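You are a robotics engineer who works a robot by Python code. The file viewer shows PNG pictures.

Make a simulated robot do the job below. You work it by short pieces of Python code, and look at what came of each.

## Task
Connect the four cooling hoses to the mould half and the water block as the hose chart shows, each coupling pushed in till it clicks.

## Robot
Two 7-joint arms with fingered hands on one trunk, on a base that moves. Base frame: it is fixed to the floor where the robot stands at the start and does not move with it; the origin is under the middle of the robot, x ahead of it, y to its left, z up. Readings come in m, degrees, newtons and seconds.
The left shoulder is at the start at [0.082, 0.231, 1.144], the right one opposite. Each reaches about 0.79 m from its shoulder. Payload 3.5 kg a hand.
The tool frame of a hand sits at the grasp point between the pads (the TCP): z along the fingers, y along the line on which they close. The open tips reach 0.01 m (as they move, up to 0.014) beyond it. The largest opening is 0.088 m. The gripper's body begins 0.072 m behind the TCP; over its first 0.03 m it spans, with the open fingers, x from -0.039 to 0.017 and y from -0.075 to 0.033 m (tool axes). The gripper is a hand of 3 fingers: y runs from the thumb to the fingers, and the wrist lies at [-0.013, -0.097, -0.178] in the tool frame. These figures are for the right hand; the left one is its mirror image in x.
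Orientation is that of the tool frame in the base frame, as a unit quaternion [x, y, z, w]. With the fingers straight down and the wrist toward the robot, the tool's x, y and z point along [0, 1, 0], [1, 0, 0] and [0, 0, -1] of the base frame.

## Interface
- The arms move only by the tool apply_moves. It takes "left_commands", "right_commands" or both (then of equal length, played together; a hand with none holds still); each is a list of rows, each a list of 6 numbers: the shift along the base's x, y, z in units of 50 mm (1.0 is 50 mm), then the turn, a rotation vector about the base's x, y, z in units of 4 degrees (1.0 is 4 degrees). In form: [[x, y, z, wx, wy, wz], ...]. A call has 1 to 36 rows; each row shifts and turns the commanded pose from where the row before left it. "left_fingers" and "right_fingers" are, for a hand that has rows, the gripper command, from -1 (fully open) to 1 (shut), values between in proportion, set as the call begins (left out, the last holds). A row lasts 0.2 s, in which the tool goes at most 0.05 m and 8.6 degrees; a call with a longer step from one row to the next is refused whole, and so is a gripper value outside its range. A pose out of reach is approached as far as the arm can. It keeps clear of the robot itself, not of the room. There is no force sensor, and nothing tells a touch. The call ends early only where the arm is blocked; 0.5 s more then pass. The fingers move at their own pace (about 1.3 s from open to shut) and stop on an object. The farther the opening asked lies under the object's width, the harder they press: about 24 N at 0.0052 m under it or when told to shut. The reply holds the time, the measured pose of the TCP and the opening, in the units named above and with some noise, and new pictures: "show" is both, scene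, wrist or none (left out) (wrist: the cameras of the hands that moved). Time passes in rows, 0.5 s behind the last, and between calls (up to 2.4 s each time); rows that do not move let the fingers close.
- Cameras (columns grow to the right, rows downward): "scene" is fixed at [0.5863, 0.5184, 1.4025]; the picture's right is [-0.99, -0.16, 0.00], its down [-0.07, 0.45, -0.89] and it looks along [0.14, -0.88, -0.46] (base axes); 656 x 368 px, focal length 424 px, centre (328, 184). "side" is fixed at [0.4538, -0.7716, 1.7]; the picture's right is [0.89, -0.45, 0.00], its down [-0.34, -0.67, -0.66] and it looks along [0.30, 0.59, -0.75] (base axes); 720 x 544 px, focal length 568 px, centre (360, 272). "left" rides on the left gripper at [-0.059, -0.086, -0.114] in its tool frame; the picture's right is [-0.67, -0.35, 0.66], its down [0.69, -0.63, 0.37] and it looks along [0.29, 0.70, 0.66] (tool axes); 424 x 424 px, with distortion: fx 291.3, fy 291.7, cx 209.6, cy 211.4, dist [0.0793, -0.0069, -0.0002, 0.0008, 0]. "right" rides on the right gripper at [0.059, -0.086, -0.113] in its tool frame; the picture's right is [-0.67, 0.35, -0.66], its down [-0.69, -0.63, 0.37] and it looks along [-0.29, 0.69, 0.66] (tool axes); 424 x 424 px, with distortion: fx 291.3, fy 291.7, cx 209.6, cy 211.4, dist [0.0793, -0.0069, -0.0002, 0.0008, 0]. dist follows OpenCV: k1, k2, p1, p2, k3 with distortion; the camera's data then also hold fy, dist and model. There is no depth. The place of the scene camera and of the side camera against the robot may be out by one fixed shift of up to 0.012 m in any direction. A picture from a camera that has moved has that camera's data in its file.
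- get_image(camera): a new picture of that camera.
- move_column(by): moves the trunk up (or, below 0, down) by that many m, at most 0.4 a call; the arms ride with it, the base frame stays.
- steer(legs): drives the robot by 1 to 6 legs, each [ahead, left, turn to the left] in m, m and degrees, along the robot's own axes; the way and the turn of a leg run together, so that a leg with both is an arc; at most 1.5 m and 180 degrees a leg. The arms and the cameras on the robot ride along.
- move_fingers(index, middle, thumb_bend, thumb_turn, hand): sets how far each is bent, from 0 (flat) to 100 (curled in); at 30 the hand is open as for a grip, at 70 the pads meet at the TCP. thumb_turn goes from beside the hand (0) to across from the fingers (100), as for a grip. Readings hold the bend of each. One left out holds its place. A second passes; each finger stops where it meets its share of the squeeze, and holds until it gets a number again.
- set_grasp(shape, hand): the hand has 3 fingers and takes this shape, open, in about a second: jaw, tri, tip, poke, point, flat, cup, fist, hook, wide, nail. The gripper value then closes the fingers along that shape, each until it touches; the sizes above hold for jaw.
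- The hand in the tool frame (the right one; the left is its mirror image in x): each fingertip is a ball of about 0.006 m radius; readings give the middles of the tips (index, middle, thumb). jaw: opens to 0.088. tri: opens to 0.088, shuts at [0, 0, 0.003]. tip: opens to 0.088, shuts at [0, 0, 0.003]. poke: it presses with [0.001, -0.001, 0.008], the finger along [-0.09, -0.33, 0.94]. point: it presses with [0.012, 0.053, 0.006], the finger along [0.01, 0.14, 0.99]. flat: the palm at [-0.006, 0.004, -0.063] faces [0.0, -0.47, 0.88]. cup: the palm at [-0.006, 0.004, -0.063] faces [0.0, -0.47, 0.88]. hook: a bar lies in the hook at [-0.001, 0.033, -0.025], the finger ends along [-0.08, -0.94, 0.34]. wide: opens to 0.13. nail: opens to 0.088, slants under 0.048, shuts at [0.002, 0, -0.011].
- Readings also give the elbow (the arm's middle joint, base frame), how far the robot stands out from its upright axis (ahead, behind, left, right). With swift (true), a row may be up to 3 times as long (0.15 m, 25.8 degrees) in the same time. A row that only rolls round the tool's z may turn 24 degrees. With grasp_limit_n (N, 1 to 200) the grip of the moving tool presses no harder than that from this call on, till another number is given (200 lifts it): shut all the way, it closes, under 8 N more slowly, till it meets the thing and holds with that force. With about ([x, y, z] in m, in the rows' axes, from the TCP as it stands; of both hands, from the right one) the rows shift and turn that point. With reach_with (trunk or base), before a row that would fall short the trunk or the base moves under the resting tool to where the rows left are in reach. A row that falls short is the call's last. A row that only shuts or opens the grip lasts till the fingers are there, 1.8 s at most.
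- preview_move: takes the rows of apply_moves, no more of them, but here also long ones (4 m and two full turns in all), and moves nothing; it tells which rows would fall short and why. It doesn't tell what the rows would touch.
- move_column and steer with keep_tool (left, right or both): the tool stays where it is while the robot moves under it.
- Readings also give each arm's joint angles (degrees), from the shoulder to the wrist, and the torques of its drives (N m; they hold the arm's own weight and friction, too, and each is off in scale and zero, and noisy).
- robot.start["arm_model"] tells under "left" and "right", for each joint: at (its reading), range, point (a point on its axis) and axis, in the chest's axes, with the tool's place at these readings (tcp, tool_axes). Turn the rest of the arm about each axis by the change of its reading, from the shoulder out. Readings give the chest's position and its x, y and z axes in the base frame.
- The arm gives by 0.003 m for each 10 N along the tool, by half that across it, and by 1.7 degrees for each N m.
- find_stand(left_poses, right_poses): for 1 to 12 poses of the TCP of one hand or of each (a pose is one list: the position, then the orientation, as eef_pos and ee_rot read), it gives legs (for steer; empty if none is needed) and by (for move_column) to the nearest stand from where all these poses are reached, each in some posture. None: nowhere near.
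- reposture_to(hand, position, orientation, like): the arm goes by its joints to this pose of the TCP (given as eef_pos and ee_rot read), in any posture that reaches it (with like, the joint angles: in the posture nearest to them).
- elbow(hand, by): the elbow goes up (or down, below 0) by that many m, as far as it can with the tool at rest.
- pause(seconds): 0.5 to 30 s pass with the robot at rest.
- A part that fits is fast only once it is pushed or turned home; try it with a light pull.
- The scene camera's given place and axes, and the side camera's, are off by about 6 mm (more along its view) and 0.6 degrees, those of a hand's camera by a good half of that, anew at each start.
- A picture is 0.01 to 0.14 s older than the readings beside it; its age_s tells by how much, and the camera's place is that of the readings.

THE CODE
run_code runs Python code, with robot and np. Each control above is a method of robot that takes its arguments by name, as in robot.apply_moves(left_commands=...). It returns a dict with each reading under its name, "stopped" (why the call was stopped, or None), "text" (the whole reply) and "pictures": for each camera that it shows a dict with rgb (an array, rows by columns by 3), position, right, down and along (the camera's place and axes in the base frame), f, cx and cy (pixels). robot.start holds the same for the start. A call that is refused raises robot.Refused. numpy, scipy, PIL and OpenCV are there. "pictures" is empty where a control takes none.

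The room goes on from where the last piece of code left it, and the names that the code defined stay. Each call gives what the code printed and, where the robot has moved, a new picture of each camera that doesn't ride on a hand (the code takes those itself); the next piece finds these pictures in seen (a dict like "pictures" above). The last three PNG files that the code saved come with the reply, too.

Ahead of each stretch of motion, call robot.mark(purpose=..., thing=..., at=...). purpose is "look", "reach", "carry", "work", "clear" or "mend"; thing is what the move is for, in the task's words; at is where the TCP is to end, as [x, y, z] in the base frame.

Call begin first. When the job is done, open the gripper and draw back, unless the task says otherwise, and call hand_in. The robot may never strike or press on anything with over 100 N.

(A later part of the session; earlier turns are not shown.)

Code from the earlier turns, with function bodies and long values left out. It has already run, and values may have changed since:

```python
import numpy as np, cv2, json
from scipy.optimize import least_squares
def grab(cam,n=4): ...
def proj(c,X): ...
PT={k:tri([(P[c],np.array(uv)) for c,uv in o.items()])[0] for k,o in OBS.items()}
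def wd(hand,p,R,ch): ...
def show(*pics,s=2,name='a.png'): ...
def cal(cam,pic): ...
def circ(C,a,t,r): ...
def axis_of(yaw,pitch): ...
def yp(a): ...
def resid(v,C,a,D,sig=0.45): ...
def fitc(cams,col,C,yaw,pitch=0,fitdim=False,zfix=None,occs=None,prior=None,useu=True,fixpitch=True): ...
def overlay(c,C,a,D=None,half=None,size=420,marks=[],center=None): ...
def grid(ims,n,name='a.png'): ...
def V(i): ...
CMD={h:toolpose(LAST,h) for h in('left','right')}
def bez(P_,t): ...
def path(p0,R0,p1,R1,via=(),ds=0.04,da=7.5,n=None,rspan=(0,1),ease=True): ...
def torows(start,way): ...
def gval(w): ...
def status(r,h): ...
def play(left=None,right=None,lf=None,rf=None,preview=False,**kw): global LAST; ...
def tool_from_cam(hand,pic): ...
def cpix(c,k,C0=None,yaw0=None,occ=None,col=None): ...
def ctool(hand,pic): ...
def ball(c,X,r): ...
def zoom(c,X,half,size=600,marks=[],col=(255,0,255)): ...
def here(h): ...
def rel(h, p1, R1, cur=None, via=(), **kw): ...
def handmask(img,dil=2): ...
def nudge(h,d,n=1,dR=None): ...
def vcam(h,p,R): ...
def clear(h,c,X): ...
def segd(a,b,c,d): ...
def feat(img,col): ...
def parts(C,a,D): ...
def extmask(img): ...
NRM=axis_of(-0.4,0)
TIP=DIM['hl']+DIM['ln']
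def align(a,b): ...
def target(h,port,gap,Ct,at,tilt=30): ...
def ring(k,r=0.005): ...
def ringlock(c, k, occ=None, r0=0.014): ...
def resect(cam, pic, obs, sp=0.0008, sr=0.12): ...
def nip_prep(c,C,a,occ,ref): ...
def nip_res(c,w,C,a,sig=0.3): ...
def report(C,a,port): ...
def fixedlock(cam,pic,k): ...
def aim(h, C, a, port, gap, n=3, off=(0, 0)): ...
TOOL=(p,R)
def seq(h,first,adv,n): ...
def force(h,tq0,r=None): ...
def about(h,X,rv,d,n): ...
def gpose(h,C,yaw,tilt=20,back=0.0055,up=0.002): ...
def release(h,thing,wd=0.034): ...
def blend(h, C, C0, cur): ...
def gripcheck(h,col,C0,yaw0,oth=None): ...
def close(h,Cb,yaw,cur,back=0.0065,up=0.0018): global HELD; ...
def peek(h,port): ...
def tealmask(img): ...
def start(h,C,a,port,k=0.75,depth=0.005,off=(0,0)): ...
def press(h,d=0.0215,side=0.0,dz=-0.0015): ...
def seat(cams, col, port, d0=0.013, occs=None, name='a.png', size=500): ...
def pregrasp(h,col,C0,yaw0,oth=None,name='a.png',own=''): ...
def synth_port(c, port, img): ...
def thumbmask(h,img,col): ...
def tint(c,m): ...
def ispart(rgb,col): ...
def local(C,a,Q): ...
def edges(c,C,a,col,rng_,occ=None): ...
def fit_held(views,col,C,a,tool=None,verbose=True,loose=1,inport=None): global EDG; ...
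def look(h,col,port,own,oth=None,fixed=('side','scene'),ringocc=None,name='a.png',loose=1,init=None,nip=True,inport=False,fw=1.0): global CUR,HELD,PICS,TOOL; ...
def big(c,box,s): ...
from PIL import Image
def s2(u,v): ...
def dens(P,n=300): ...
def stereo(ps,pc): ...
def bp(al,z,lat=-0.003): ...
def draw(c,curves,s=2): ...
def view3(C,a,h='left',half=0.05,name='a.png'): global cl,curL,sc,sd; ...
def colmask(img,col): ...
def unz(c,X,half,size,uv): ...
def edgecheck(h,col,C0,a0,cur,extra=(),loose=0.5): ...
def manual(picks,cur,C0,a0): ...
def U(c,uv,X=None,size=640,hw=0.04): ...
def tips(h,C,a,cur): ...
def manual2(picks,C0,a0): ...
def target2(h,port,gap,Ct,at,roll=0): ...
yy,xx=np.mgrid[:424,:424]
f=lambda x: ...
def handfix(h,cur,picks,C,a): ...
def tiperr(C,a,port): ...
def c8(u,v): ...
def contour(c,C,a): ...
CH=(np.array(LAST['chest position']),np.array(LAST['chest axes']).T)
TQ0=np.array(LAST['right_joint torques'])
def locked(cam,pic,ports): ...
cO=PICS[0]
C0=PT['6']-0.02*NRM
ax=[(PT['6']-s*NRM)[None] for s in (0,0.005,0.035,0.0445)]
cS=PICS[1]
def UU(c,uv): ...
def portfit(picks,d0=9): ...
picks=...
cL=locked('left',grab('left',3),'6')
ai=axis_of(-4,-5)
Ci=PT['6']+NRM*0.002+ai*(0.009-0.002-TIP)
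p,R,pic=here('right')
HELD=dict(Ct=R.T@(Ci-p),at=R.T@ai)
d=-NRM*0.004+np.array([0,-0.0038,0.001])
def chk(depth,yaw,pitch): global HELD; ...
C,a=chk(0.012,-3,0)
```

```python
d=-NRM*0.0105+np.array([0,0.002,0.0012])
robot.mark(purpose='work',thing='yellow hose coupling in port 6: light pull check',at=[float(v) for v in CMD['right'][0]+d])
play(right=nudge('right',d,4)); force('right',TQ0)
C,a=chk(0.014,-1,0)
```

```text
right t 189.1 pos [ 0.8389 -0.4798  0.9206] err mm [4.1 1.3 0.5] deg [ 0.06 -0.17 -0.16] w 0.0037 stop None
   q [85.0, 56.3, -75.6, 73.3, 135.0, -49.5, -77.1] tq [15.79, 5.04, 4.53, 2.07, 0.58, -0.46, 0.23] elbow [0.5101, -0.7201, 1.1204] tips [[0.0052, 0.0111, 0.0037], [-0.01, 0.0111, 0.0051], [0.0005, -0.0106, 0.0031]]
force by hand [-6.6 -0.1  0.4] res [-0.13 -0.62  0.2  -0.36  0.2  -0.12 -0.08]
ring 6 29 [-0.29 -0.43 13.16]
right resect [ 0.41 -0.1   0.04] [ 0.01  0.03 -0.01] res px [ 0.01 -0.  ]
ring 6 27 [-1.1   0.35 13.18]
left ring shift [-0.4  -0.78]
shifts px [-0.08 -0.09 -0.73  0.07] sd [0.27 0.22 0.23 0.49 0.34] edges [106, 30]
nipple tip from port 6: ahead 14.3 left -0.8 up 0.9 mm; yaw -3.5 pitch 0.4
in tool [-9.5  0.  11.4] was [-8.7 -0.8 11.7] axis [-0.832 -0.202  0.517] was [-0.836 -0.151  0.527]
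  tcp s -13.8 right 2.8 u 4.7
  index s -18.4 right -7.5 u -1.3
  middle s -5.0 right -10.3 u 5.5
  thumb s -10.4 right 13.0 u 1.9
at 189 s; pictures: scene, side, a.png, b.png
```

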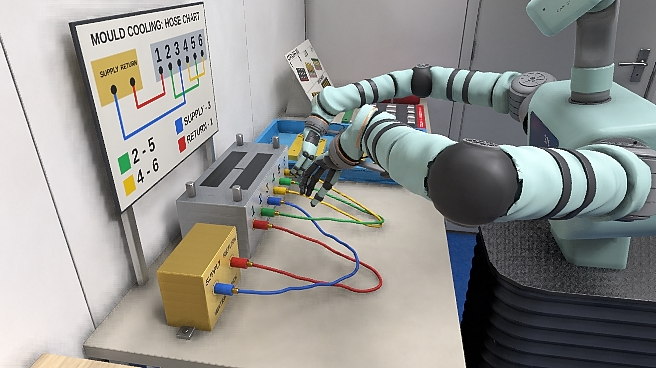

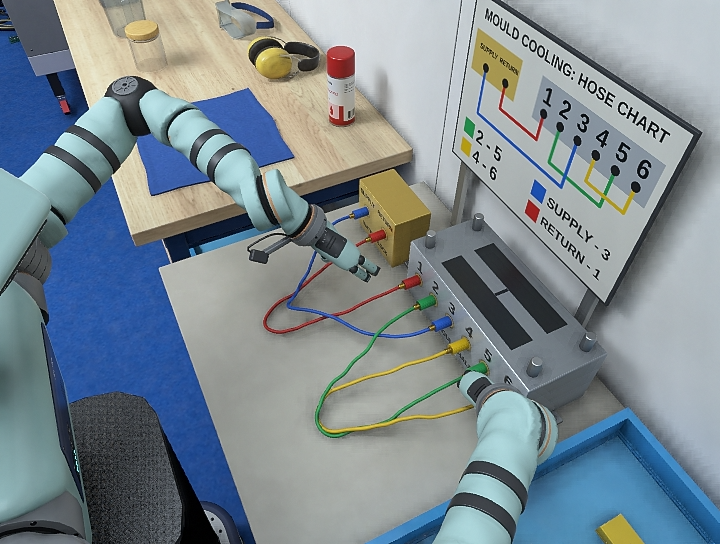

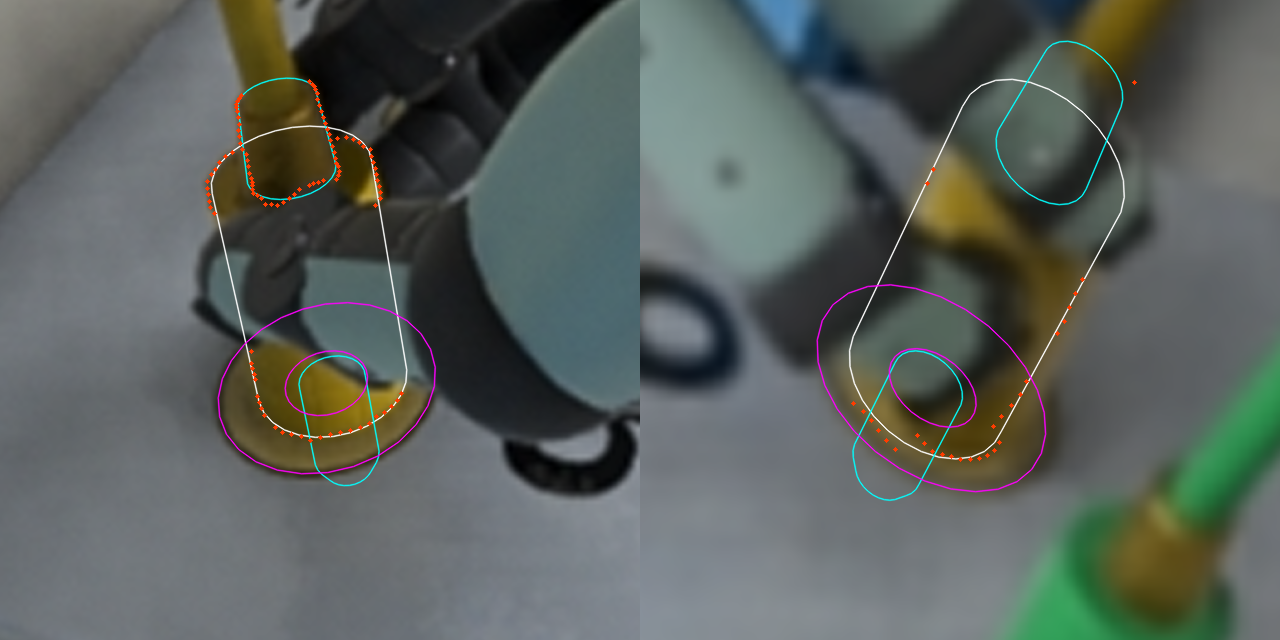

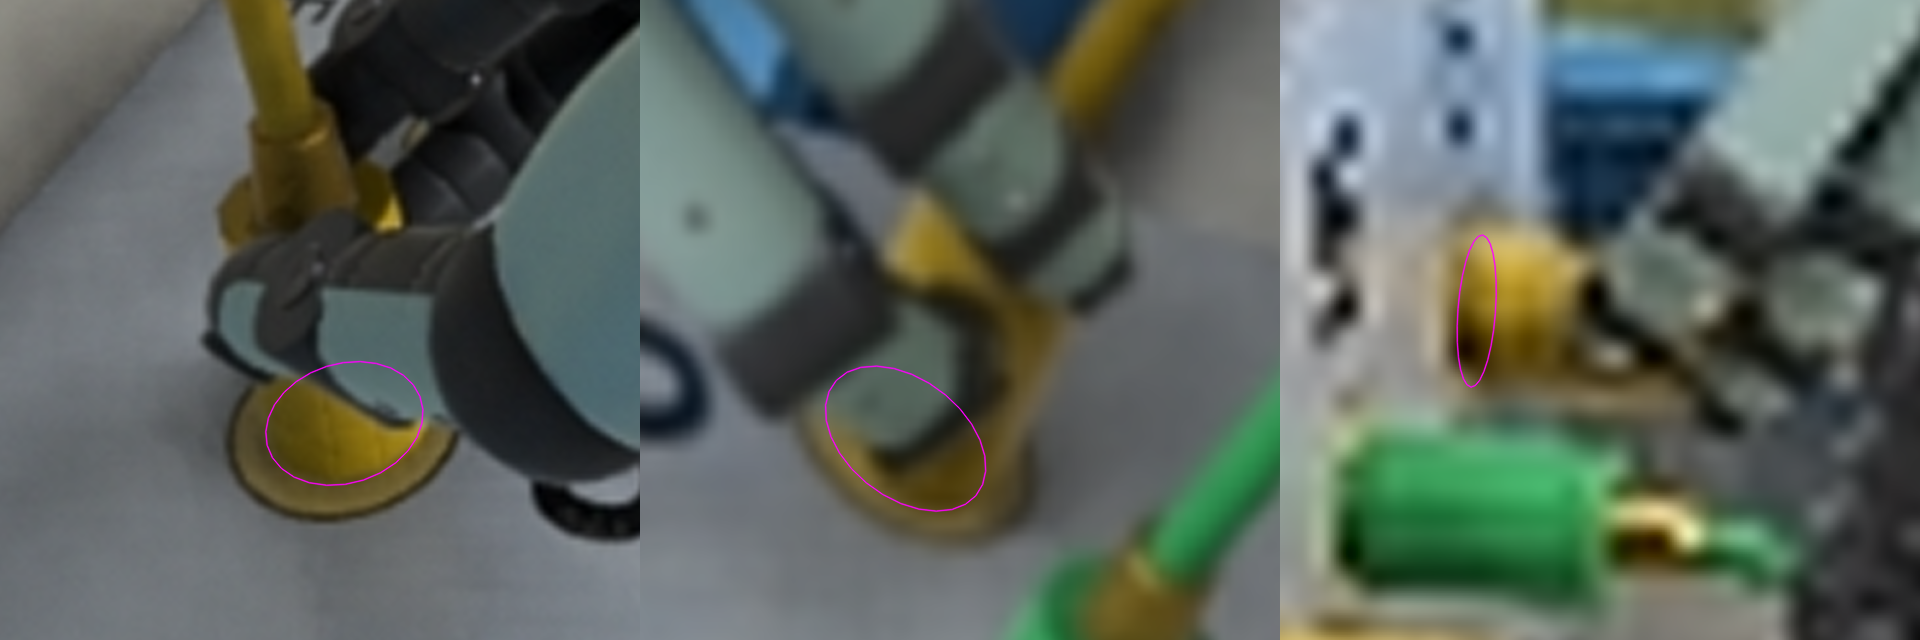

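```python
play(right=nudge('right',-NRM*0.0015,1)); force('right',TQ0)
C,a=chk(0.014,-3,0)
```

```text
right t 189.6 pos [ 0.8372 -0.4794  0.9192] err mm [ 3.9  1.7 -0.9] deg [ 0.11 -0.42 -0.27] w 0.004 stop None
   q [84.9, 56.6, -75.7, 74.0, 134.6, -49.0, -76.9] tq [13.74, 4.23, 3.62, 3.12, 0.9, -0.93, 0.35] elbow [0.5106, -0.7236, 1.1212] tips [[0.0052, 0.0111, 0.0037], [-0.01, 0.0111, 0.0051], [0.0005, -0.0106, 0.0031]]
force by hand [-10.    0.4  -1.1] res [ 0.58 -0.77  0.13 -0.32  0.13 -0.13 -0.08]
ring 6 29 [-0.55 -0.19 13.15]
right resect [ 0.31 -0.27  0.09] [ 0.02  0.02 -0.01] res px [ 0.01 -0.01]
ring 6 27 [-1.09  0.3  13.18]
left ring shift [-0.36 -0.76]
shifts px [-0.11 -0.16 -1.39  0.21] sd [0.31 0.26 0.24 0.48 0.35] edges [101, 32]
nipple tip from port 6: ahead 14.3 left -0.5 up 0.9 mm; yaw -3.3 pitch 1.9
in tool [-10.1   0.6  11.9] was [-9.8  0.2 11.7] axis [-0.846 -0.199  0.495] was [-0.831 -0.186  0.524]
  tcp s -14.3 right 3.4 u 5.2
  index s -19.1 right -6.9 u -0.6
  middle s -5.5 right -9.7 u 5.8
  thumb s -11.1 right 13.6 u 2.4
at 190 s; pictures: scene, side, a.png, b.png
```

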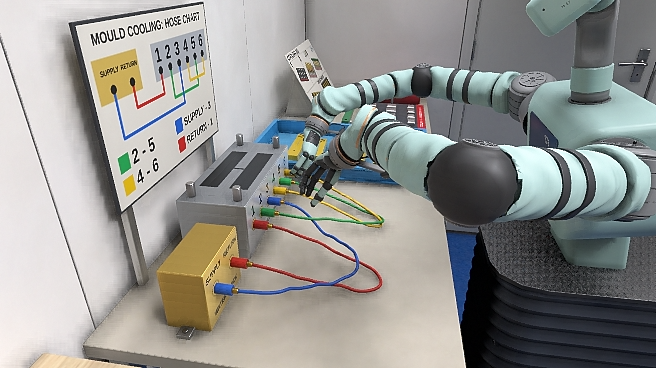

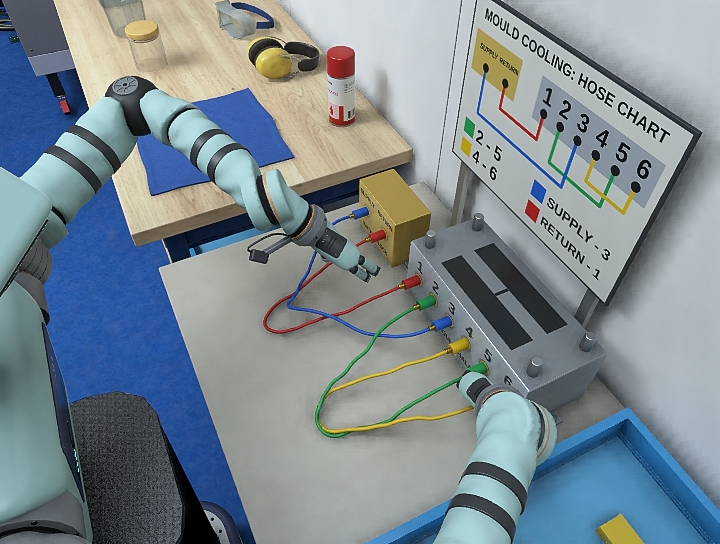

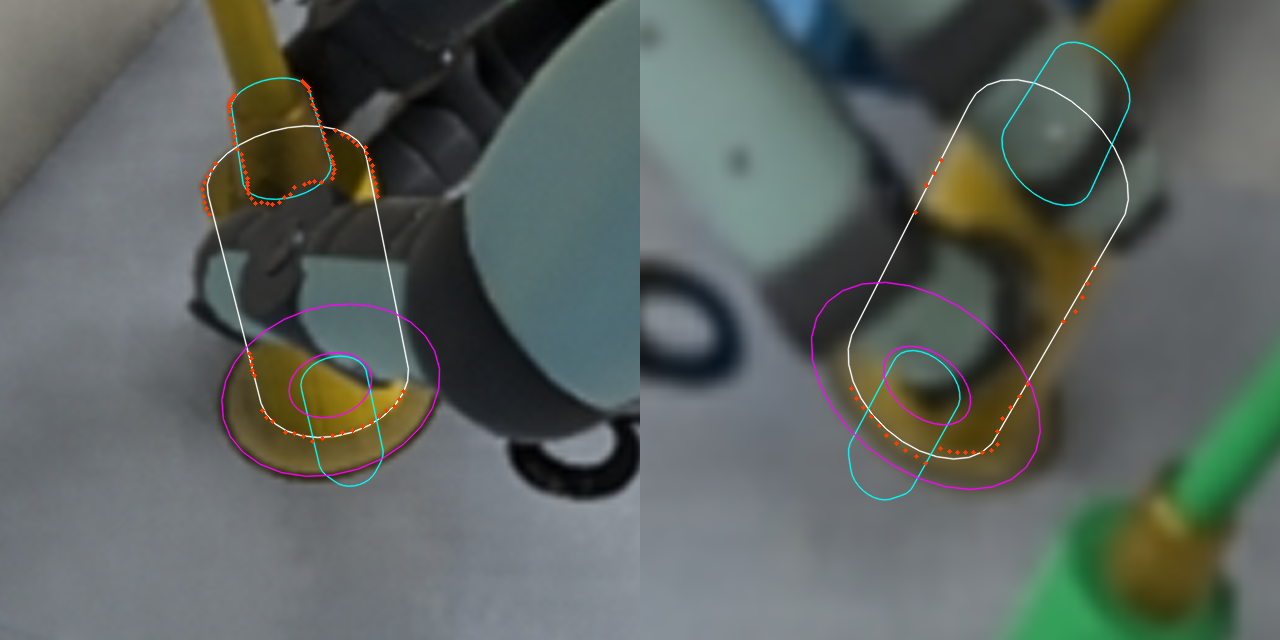

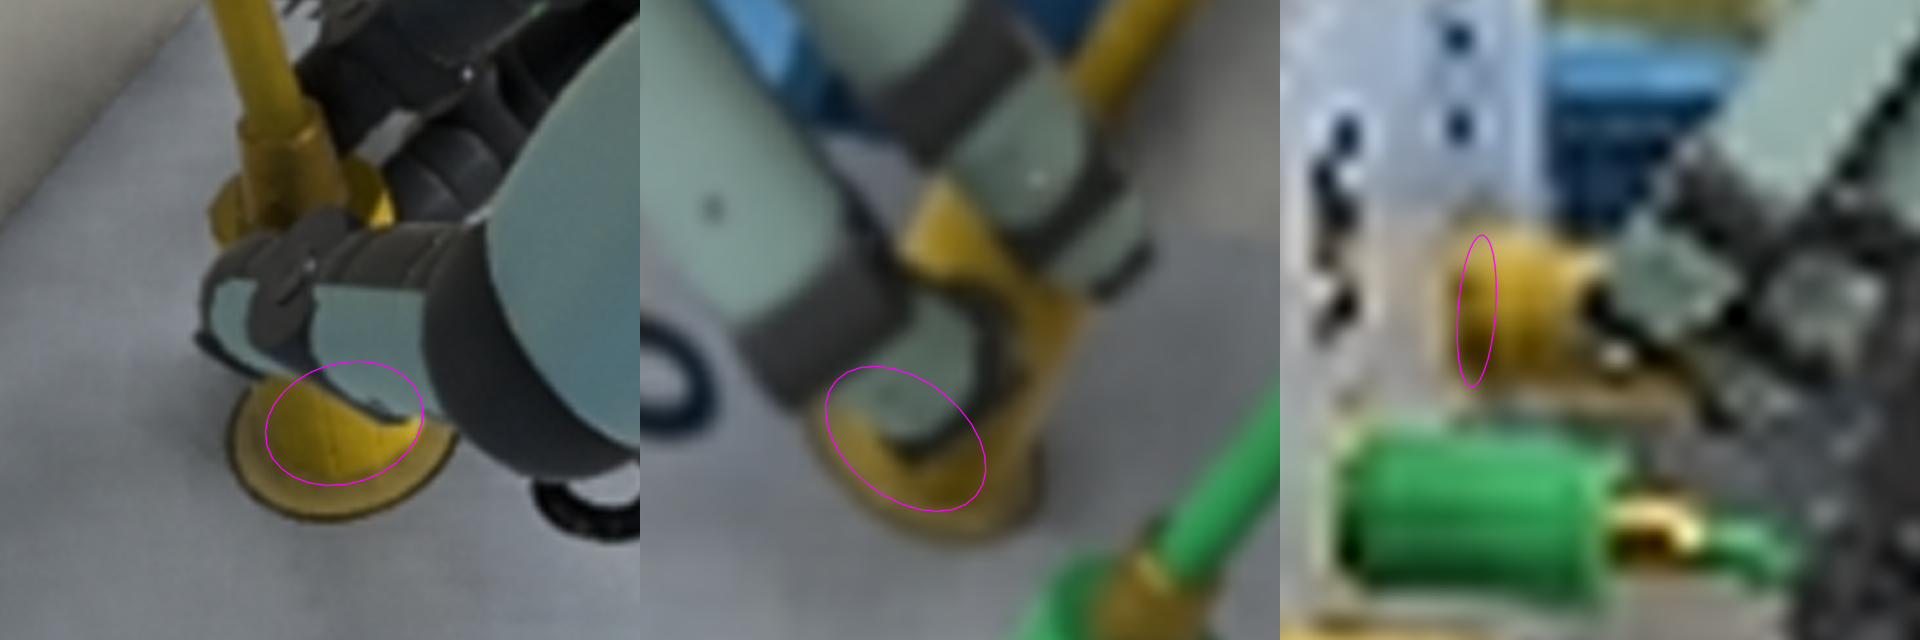

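```python
pc,Rc=CMD['right']; p0=pc+NRM*0.004+[0,0.001,0]; pl=p0-0.036*Rc[:,2]
pr=np.array([0.72,-0.52,1.03]); print(wd('right',pr,Rc,CH))
robot.mark(purpose='clear',thing='yellow hose coupling in port 6',at=[float(v) for v in pr])
play(right=[(p0,Rc)]*2,rf=gval(0.028))
play(right=path(p0,Rc,pl,Rc,n=2,ease=False)+path(pl,Rc,pr,Rc,via=[pl-0.04*Rc[:,2]],ds=0.04))
sd=cal('side',grab('side',5)); sc=cal('scene',grab('scene',5))
ims=[]
for cam in ('side','scene'):
    pic=sd if cam=='side' else sc
    raw=grab(cam,5)
    for k in 'SR123456':
        c=fixedlock(cam,raw,k); X=PT[k]-0.014*NRM
        ims.append(zoom(c,X,0.034*c['f']/np.linalg.norm(X-c['position']),440,marks=[ring(k,0.009),circ(PT[k],NRM,-0.030,0.009)]))
grid(ims,4); show(grab('left',3),grab('right',3),name='b.png')
```

```text
0.4073526971754237
right t 190.4 pos [ 0.8368 -0.479   0.9197] err mm [-0.5  1.2 -0.4] deg [-0.05 -0.18 -0.2 ] w 0.0267 stop None
   q [84.9, 56.0, -75.5, 72.9, 135.0, -49.8, -77.0] tq [16.46, 4.58, 5.61, 0.22, 0.29, 0.13, -0.09] elbow [0.513, -0.7219, 1.122] tips [[0.005, 0.0215, 0.003], [-0.0086, 0.0204, 0.0032], [0.0001, -0.0209, 0.0028]]
right t 192.3 pos [ 0.7218 -0.5193  1.0308] err mm [1.8 0.7 0.8] deg [-0.05 -0.18 -0.2 ] w 0.0286 stop None
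   q [94.0, 82.9, -76.6, 106.4, 135.5, -50.5, -61.2] tq [11.52, 3.14, 5.91, -0.67, 0.25, 0.22, -0.04] elbow [0.4212, -0.7987, 1.2019] tips [[0.0051, 0.0196, 0.0033], [-0.0102, 0.0203, 0.003], [-0.0007, -0.0206, 0.002]]
at 192 s; pictures: scene, side, a.png, b.png
```

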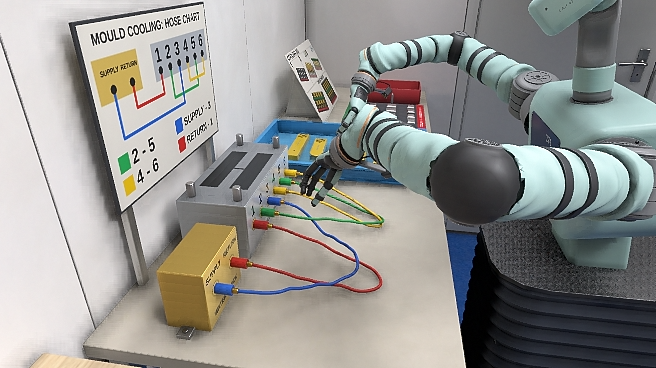

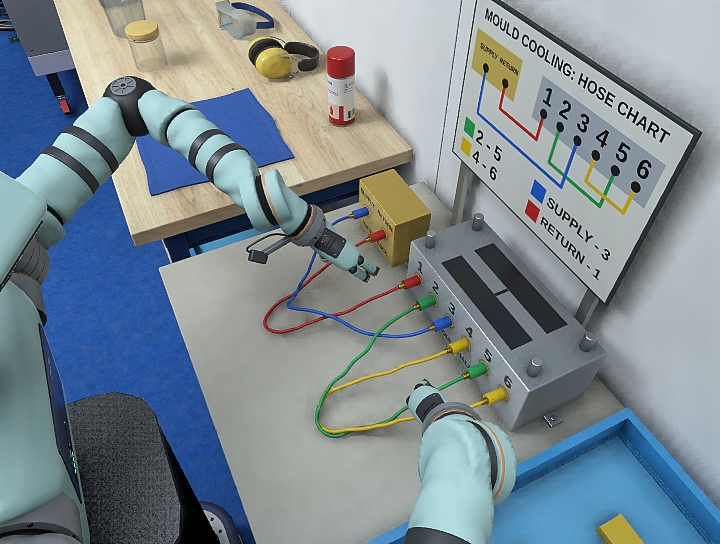

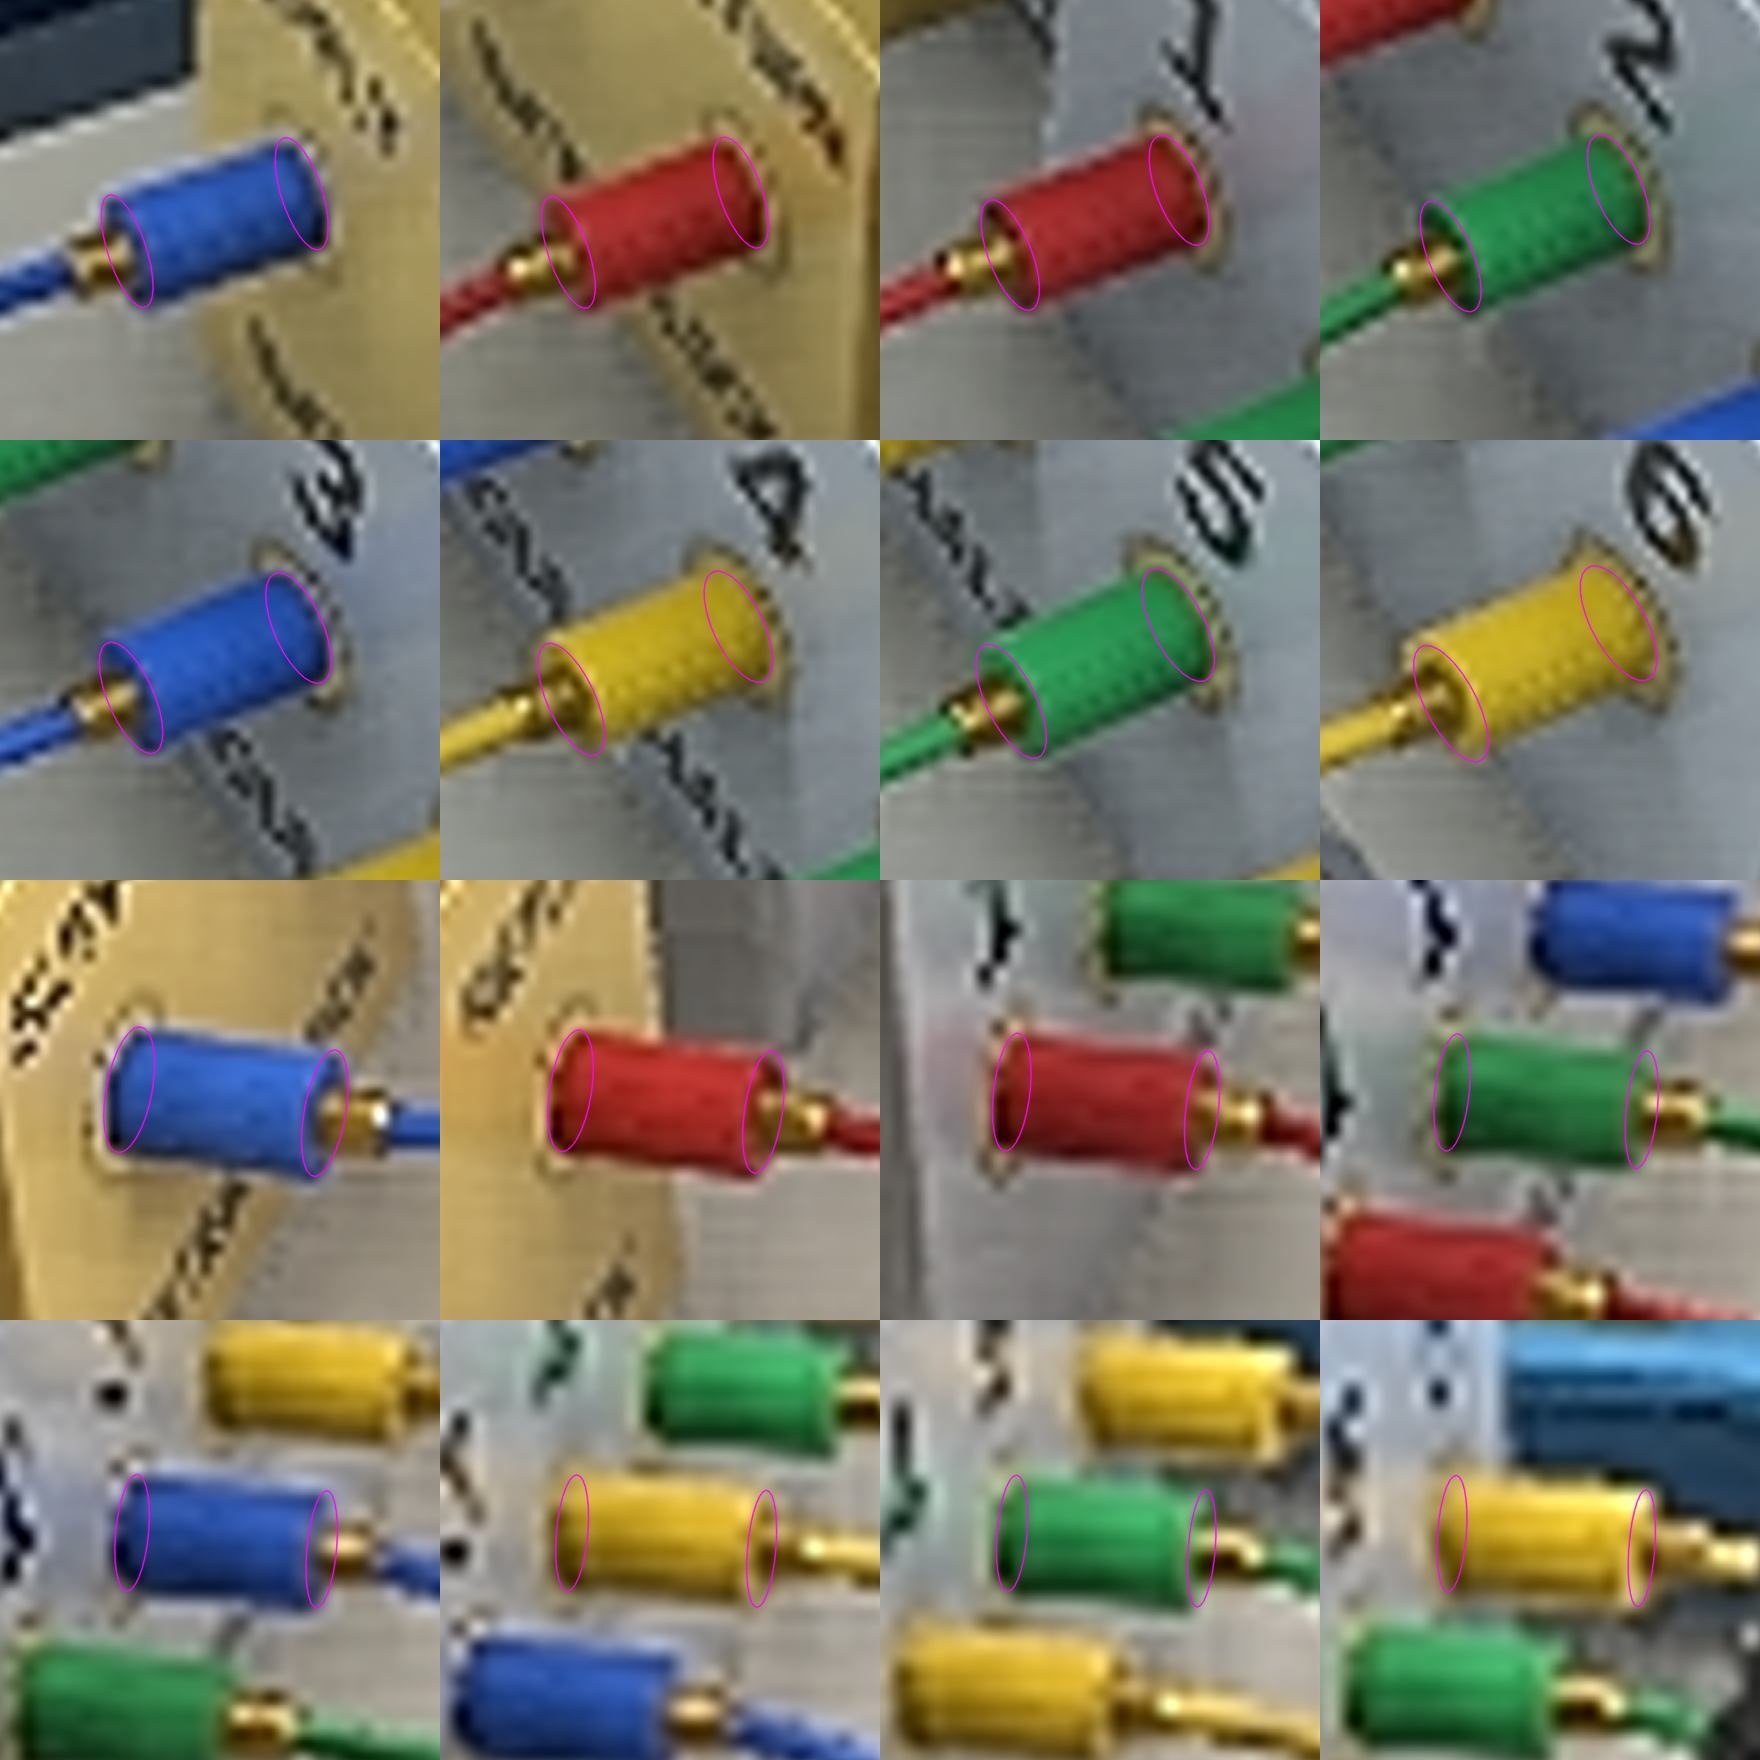

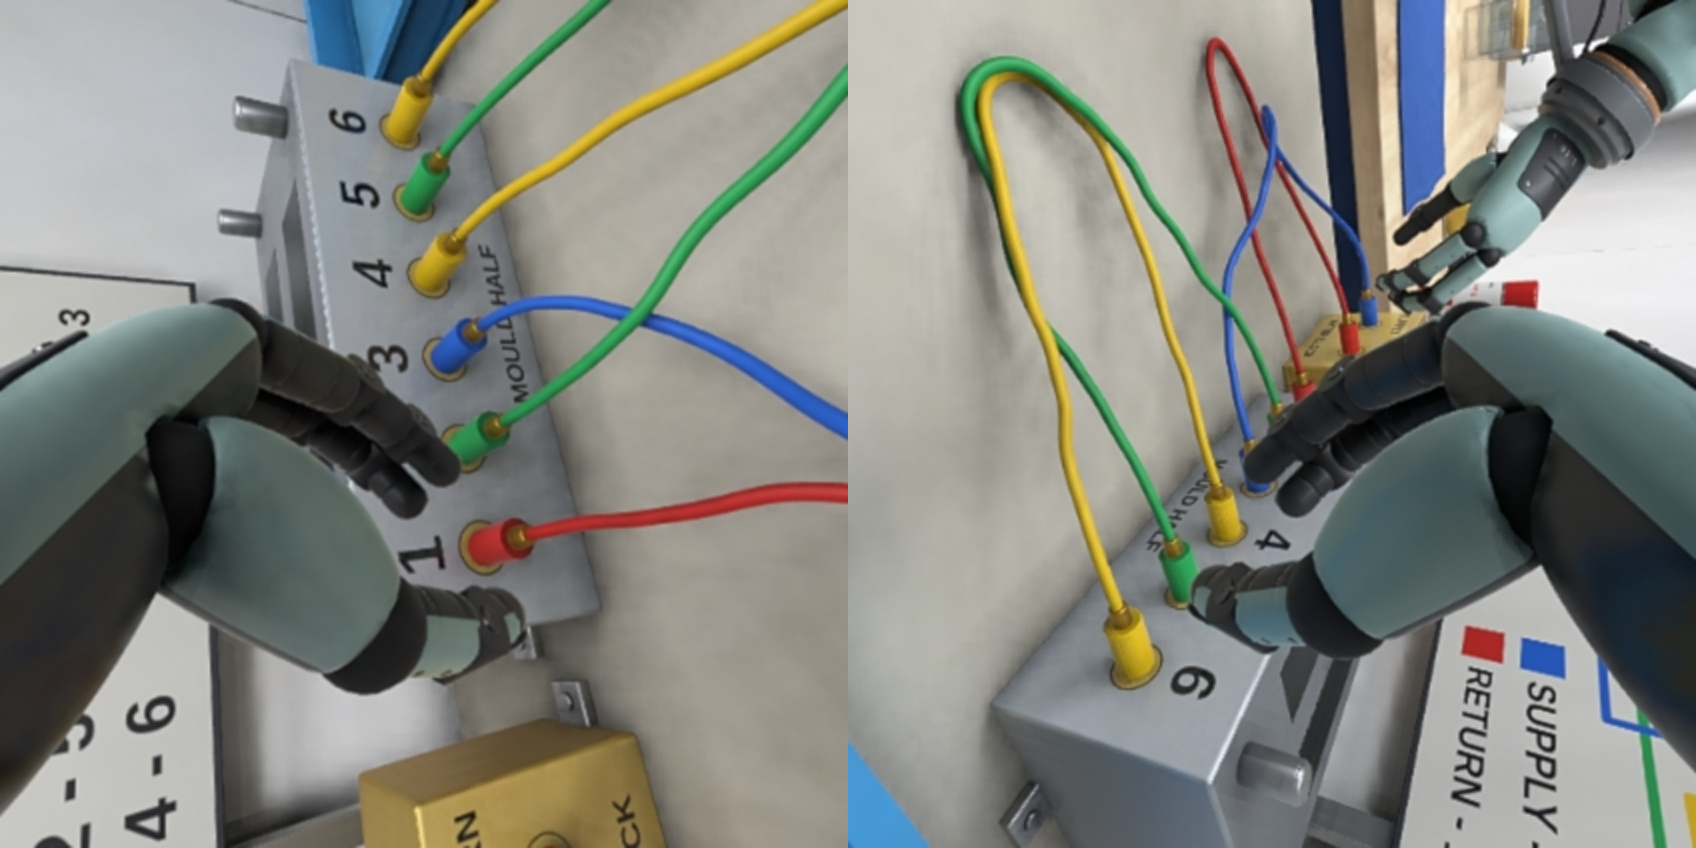

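```python
pL,RL=CMD['left']; pR,RR=CMD['right']
tL=np.array([0.66,-0.17,1.06]); tR=np.array([0.67,-0.53,1.06])
print(wd('left',tL,RL,CH),wd('right',tR,RR,CH))
wl=path(pL,RL,tL,RL,n=5); wr=path(pR,RR,tR,RR,n=5)
r=play(left=wl,right=wr,preview=True)
if 'every row is in reach' in r['text']:
    robot.mark(purpose='clear',thing='both hands, away from the hoses',at=[float(v) for v in tL])
    play(left=wl,right=wr,lf=-1.0,rf=-1.0)
show(grab('side',3),s=2)
Image.fromarray(cv2.resize(robot.start['pictures']['side']['rgb'],None,fx=2,fy=2,interpolation=cv2.INTER_CUBIC)).save('b.png') if 'side' in robot.start.get('pictures',{}) else None
```

```text
0.2913252877847841 0.36804761083272197
every row is in reach
left fingertips at the last pose, as now bent (base frame): [[0.668, -0.188, 1.056], [0.678, -0.182, 1.063], [0.648, -0.147, 1.06]]
right fingertips at the last pose, as now bent (base frame): [[0.665, -0.51, 1.055], [0.677, -0.508, 1.063], [0.674, -0.55, 1.059]]
left t 193.8 pos [ 0.6561 -0.167   1.0603] err mm [-3.9  3.   0.3] deg [-0.21 -0.25 -0.21] w 0.0812 stop None
   q [108.2, 81.6, -79.5, 132.6, 88.8, -66.2, 35.3] tq [13.36, 1.52, 2.4, -2.6, -0.3, -0.01, 0.13] elbow [0.4299, 0.1407, 1.2405] tips [[-0.0048, 0.0464, 0.0031], [0.0093, 0.0496, 0.0029], [0.0, -0.0492, 0.0011]]
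right t 193.8 pos [ 0.671  -0.5295  1.0609] err mm [1.  0.5 0.9] deg [-0.05 -0.18 -0.2 ] w 0.0867 stop None
   q [95.7, 92.1, -74.0, 116.5, 137.7, -52.6, -56.6] tq [9.63, 2.75, 5.14, -1.04, 0.12, 0.27, -0.06] elbow [0.3813, -0.8195, 1.218] tips [[0.0055, 0.0487, 0.0024], [-0.0106, 0.0493, 0.0035], [0.0, -0.0498, 0.0011]]
at 194 s; pictures: scene, side, a.png, b.png
```

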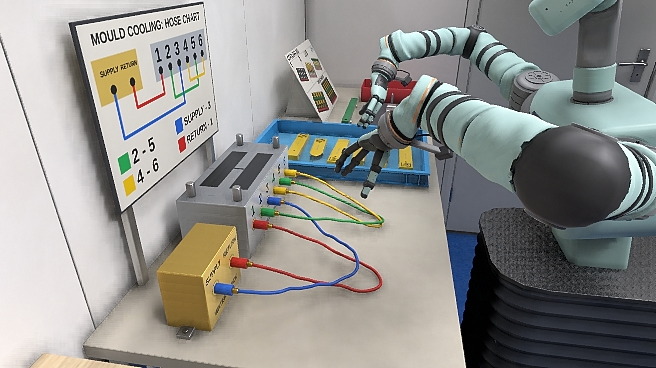

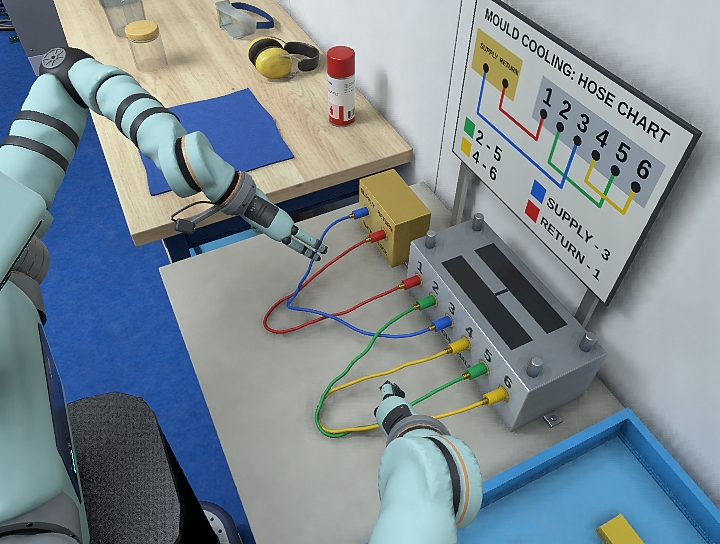

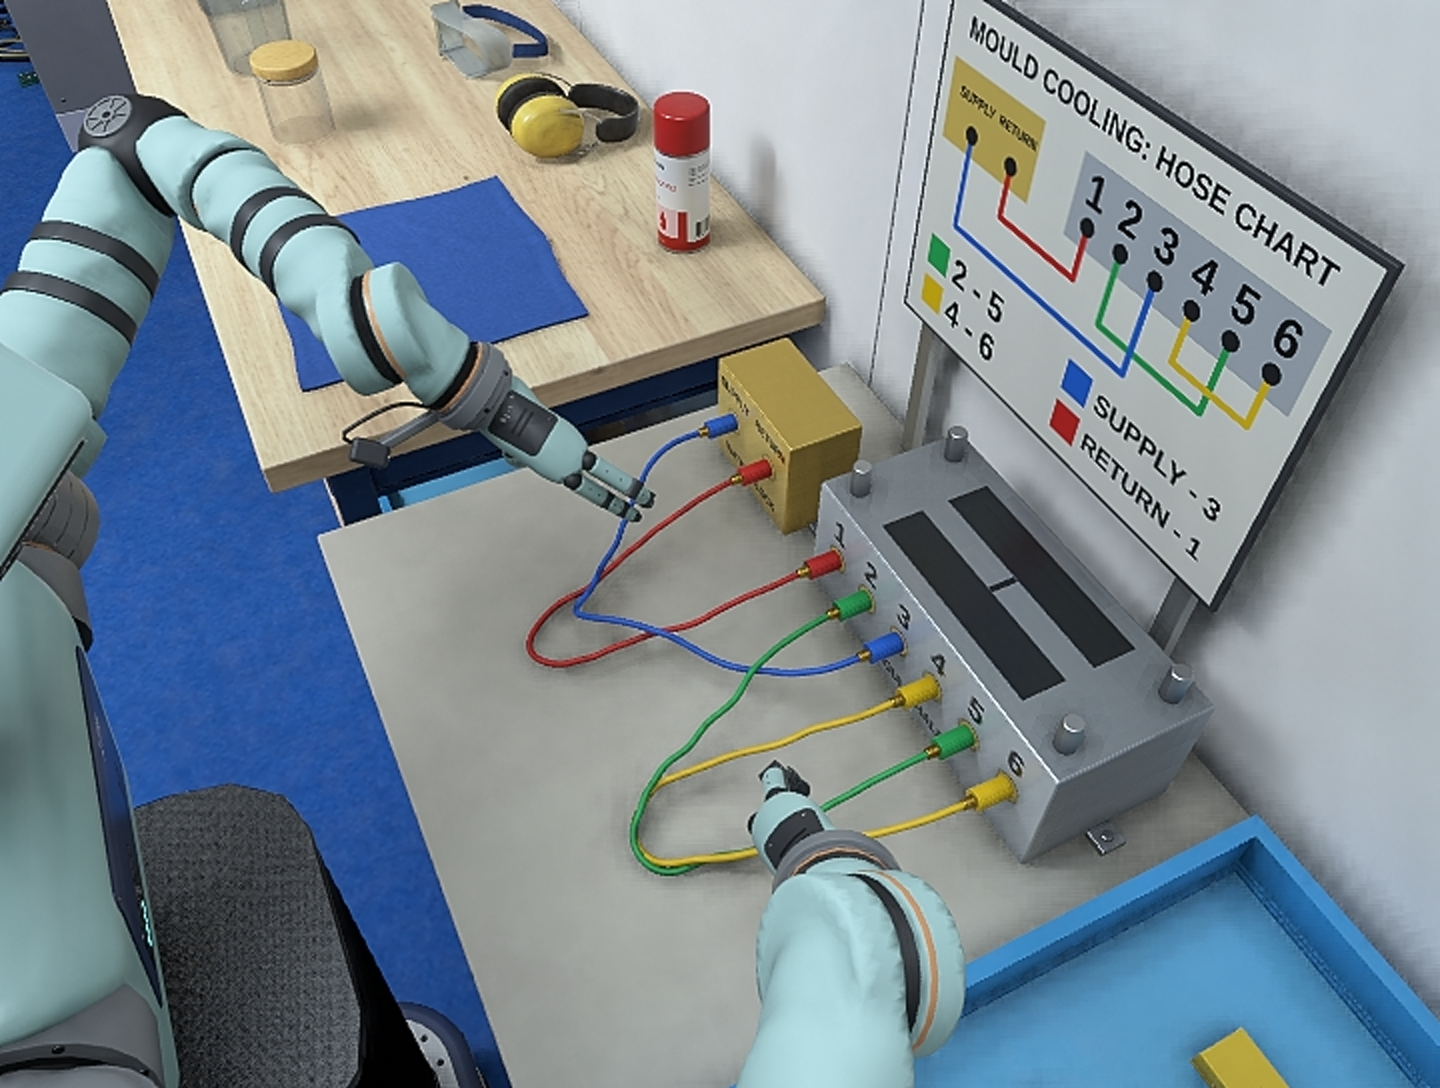

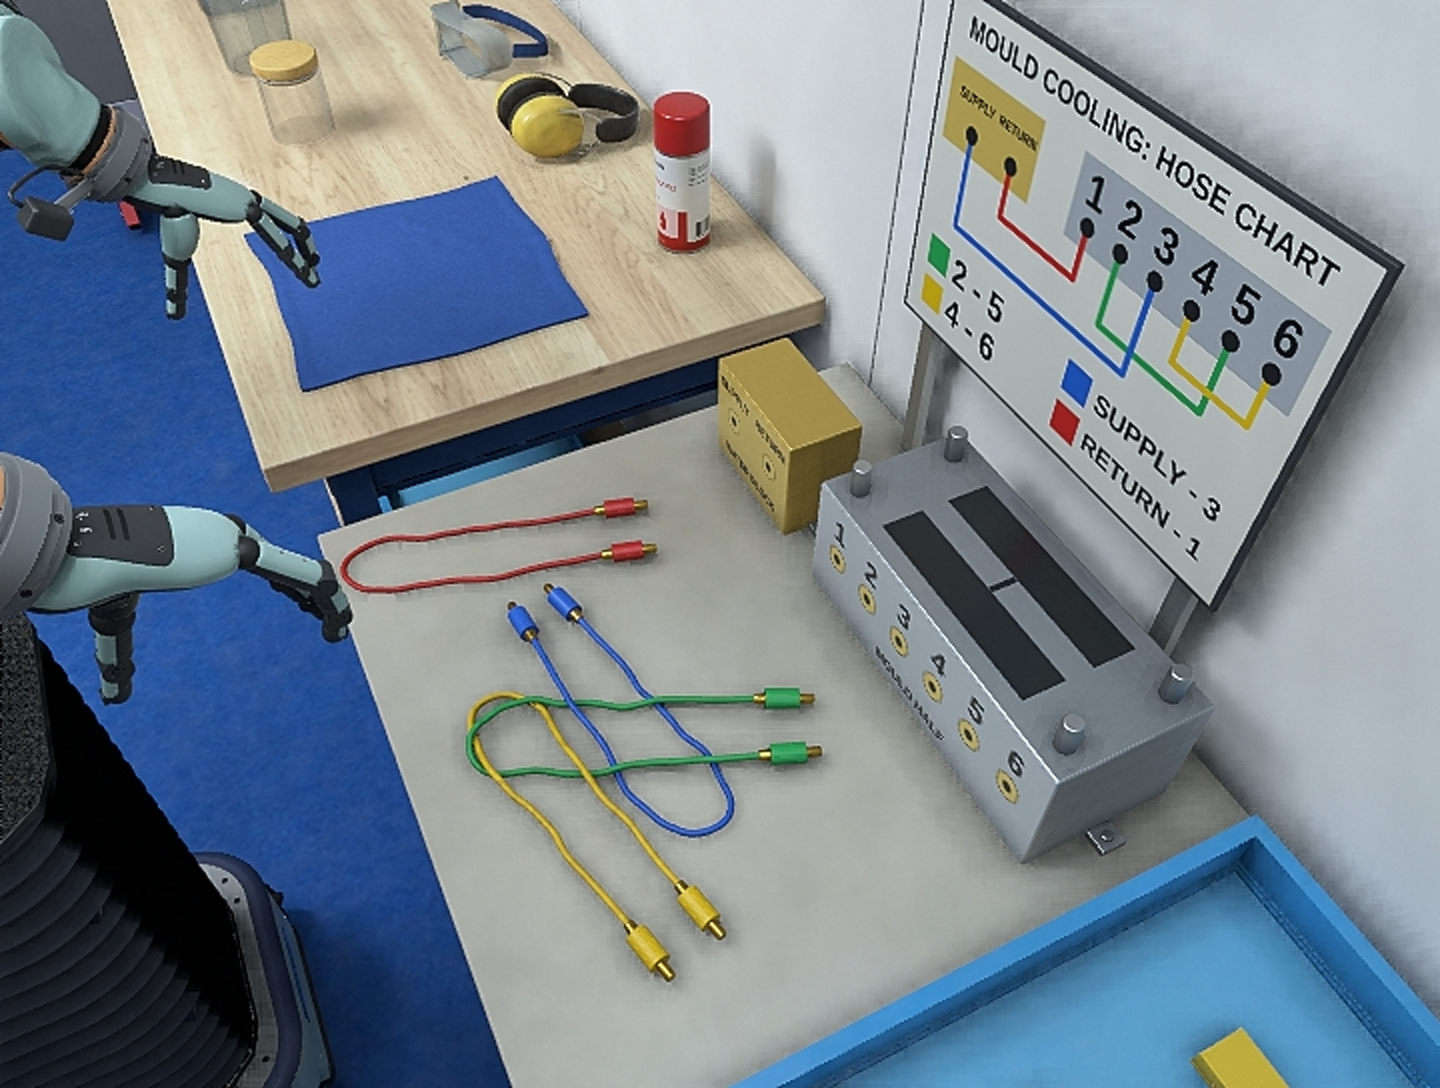

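Request:
hand_in()

```text
Handed in.
```

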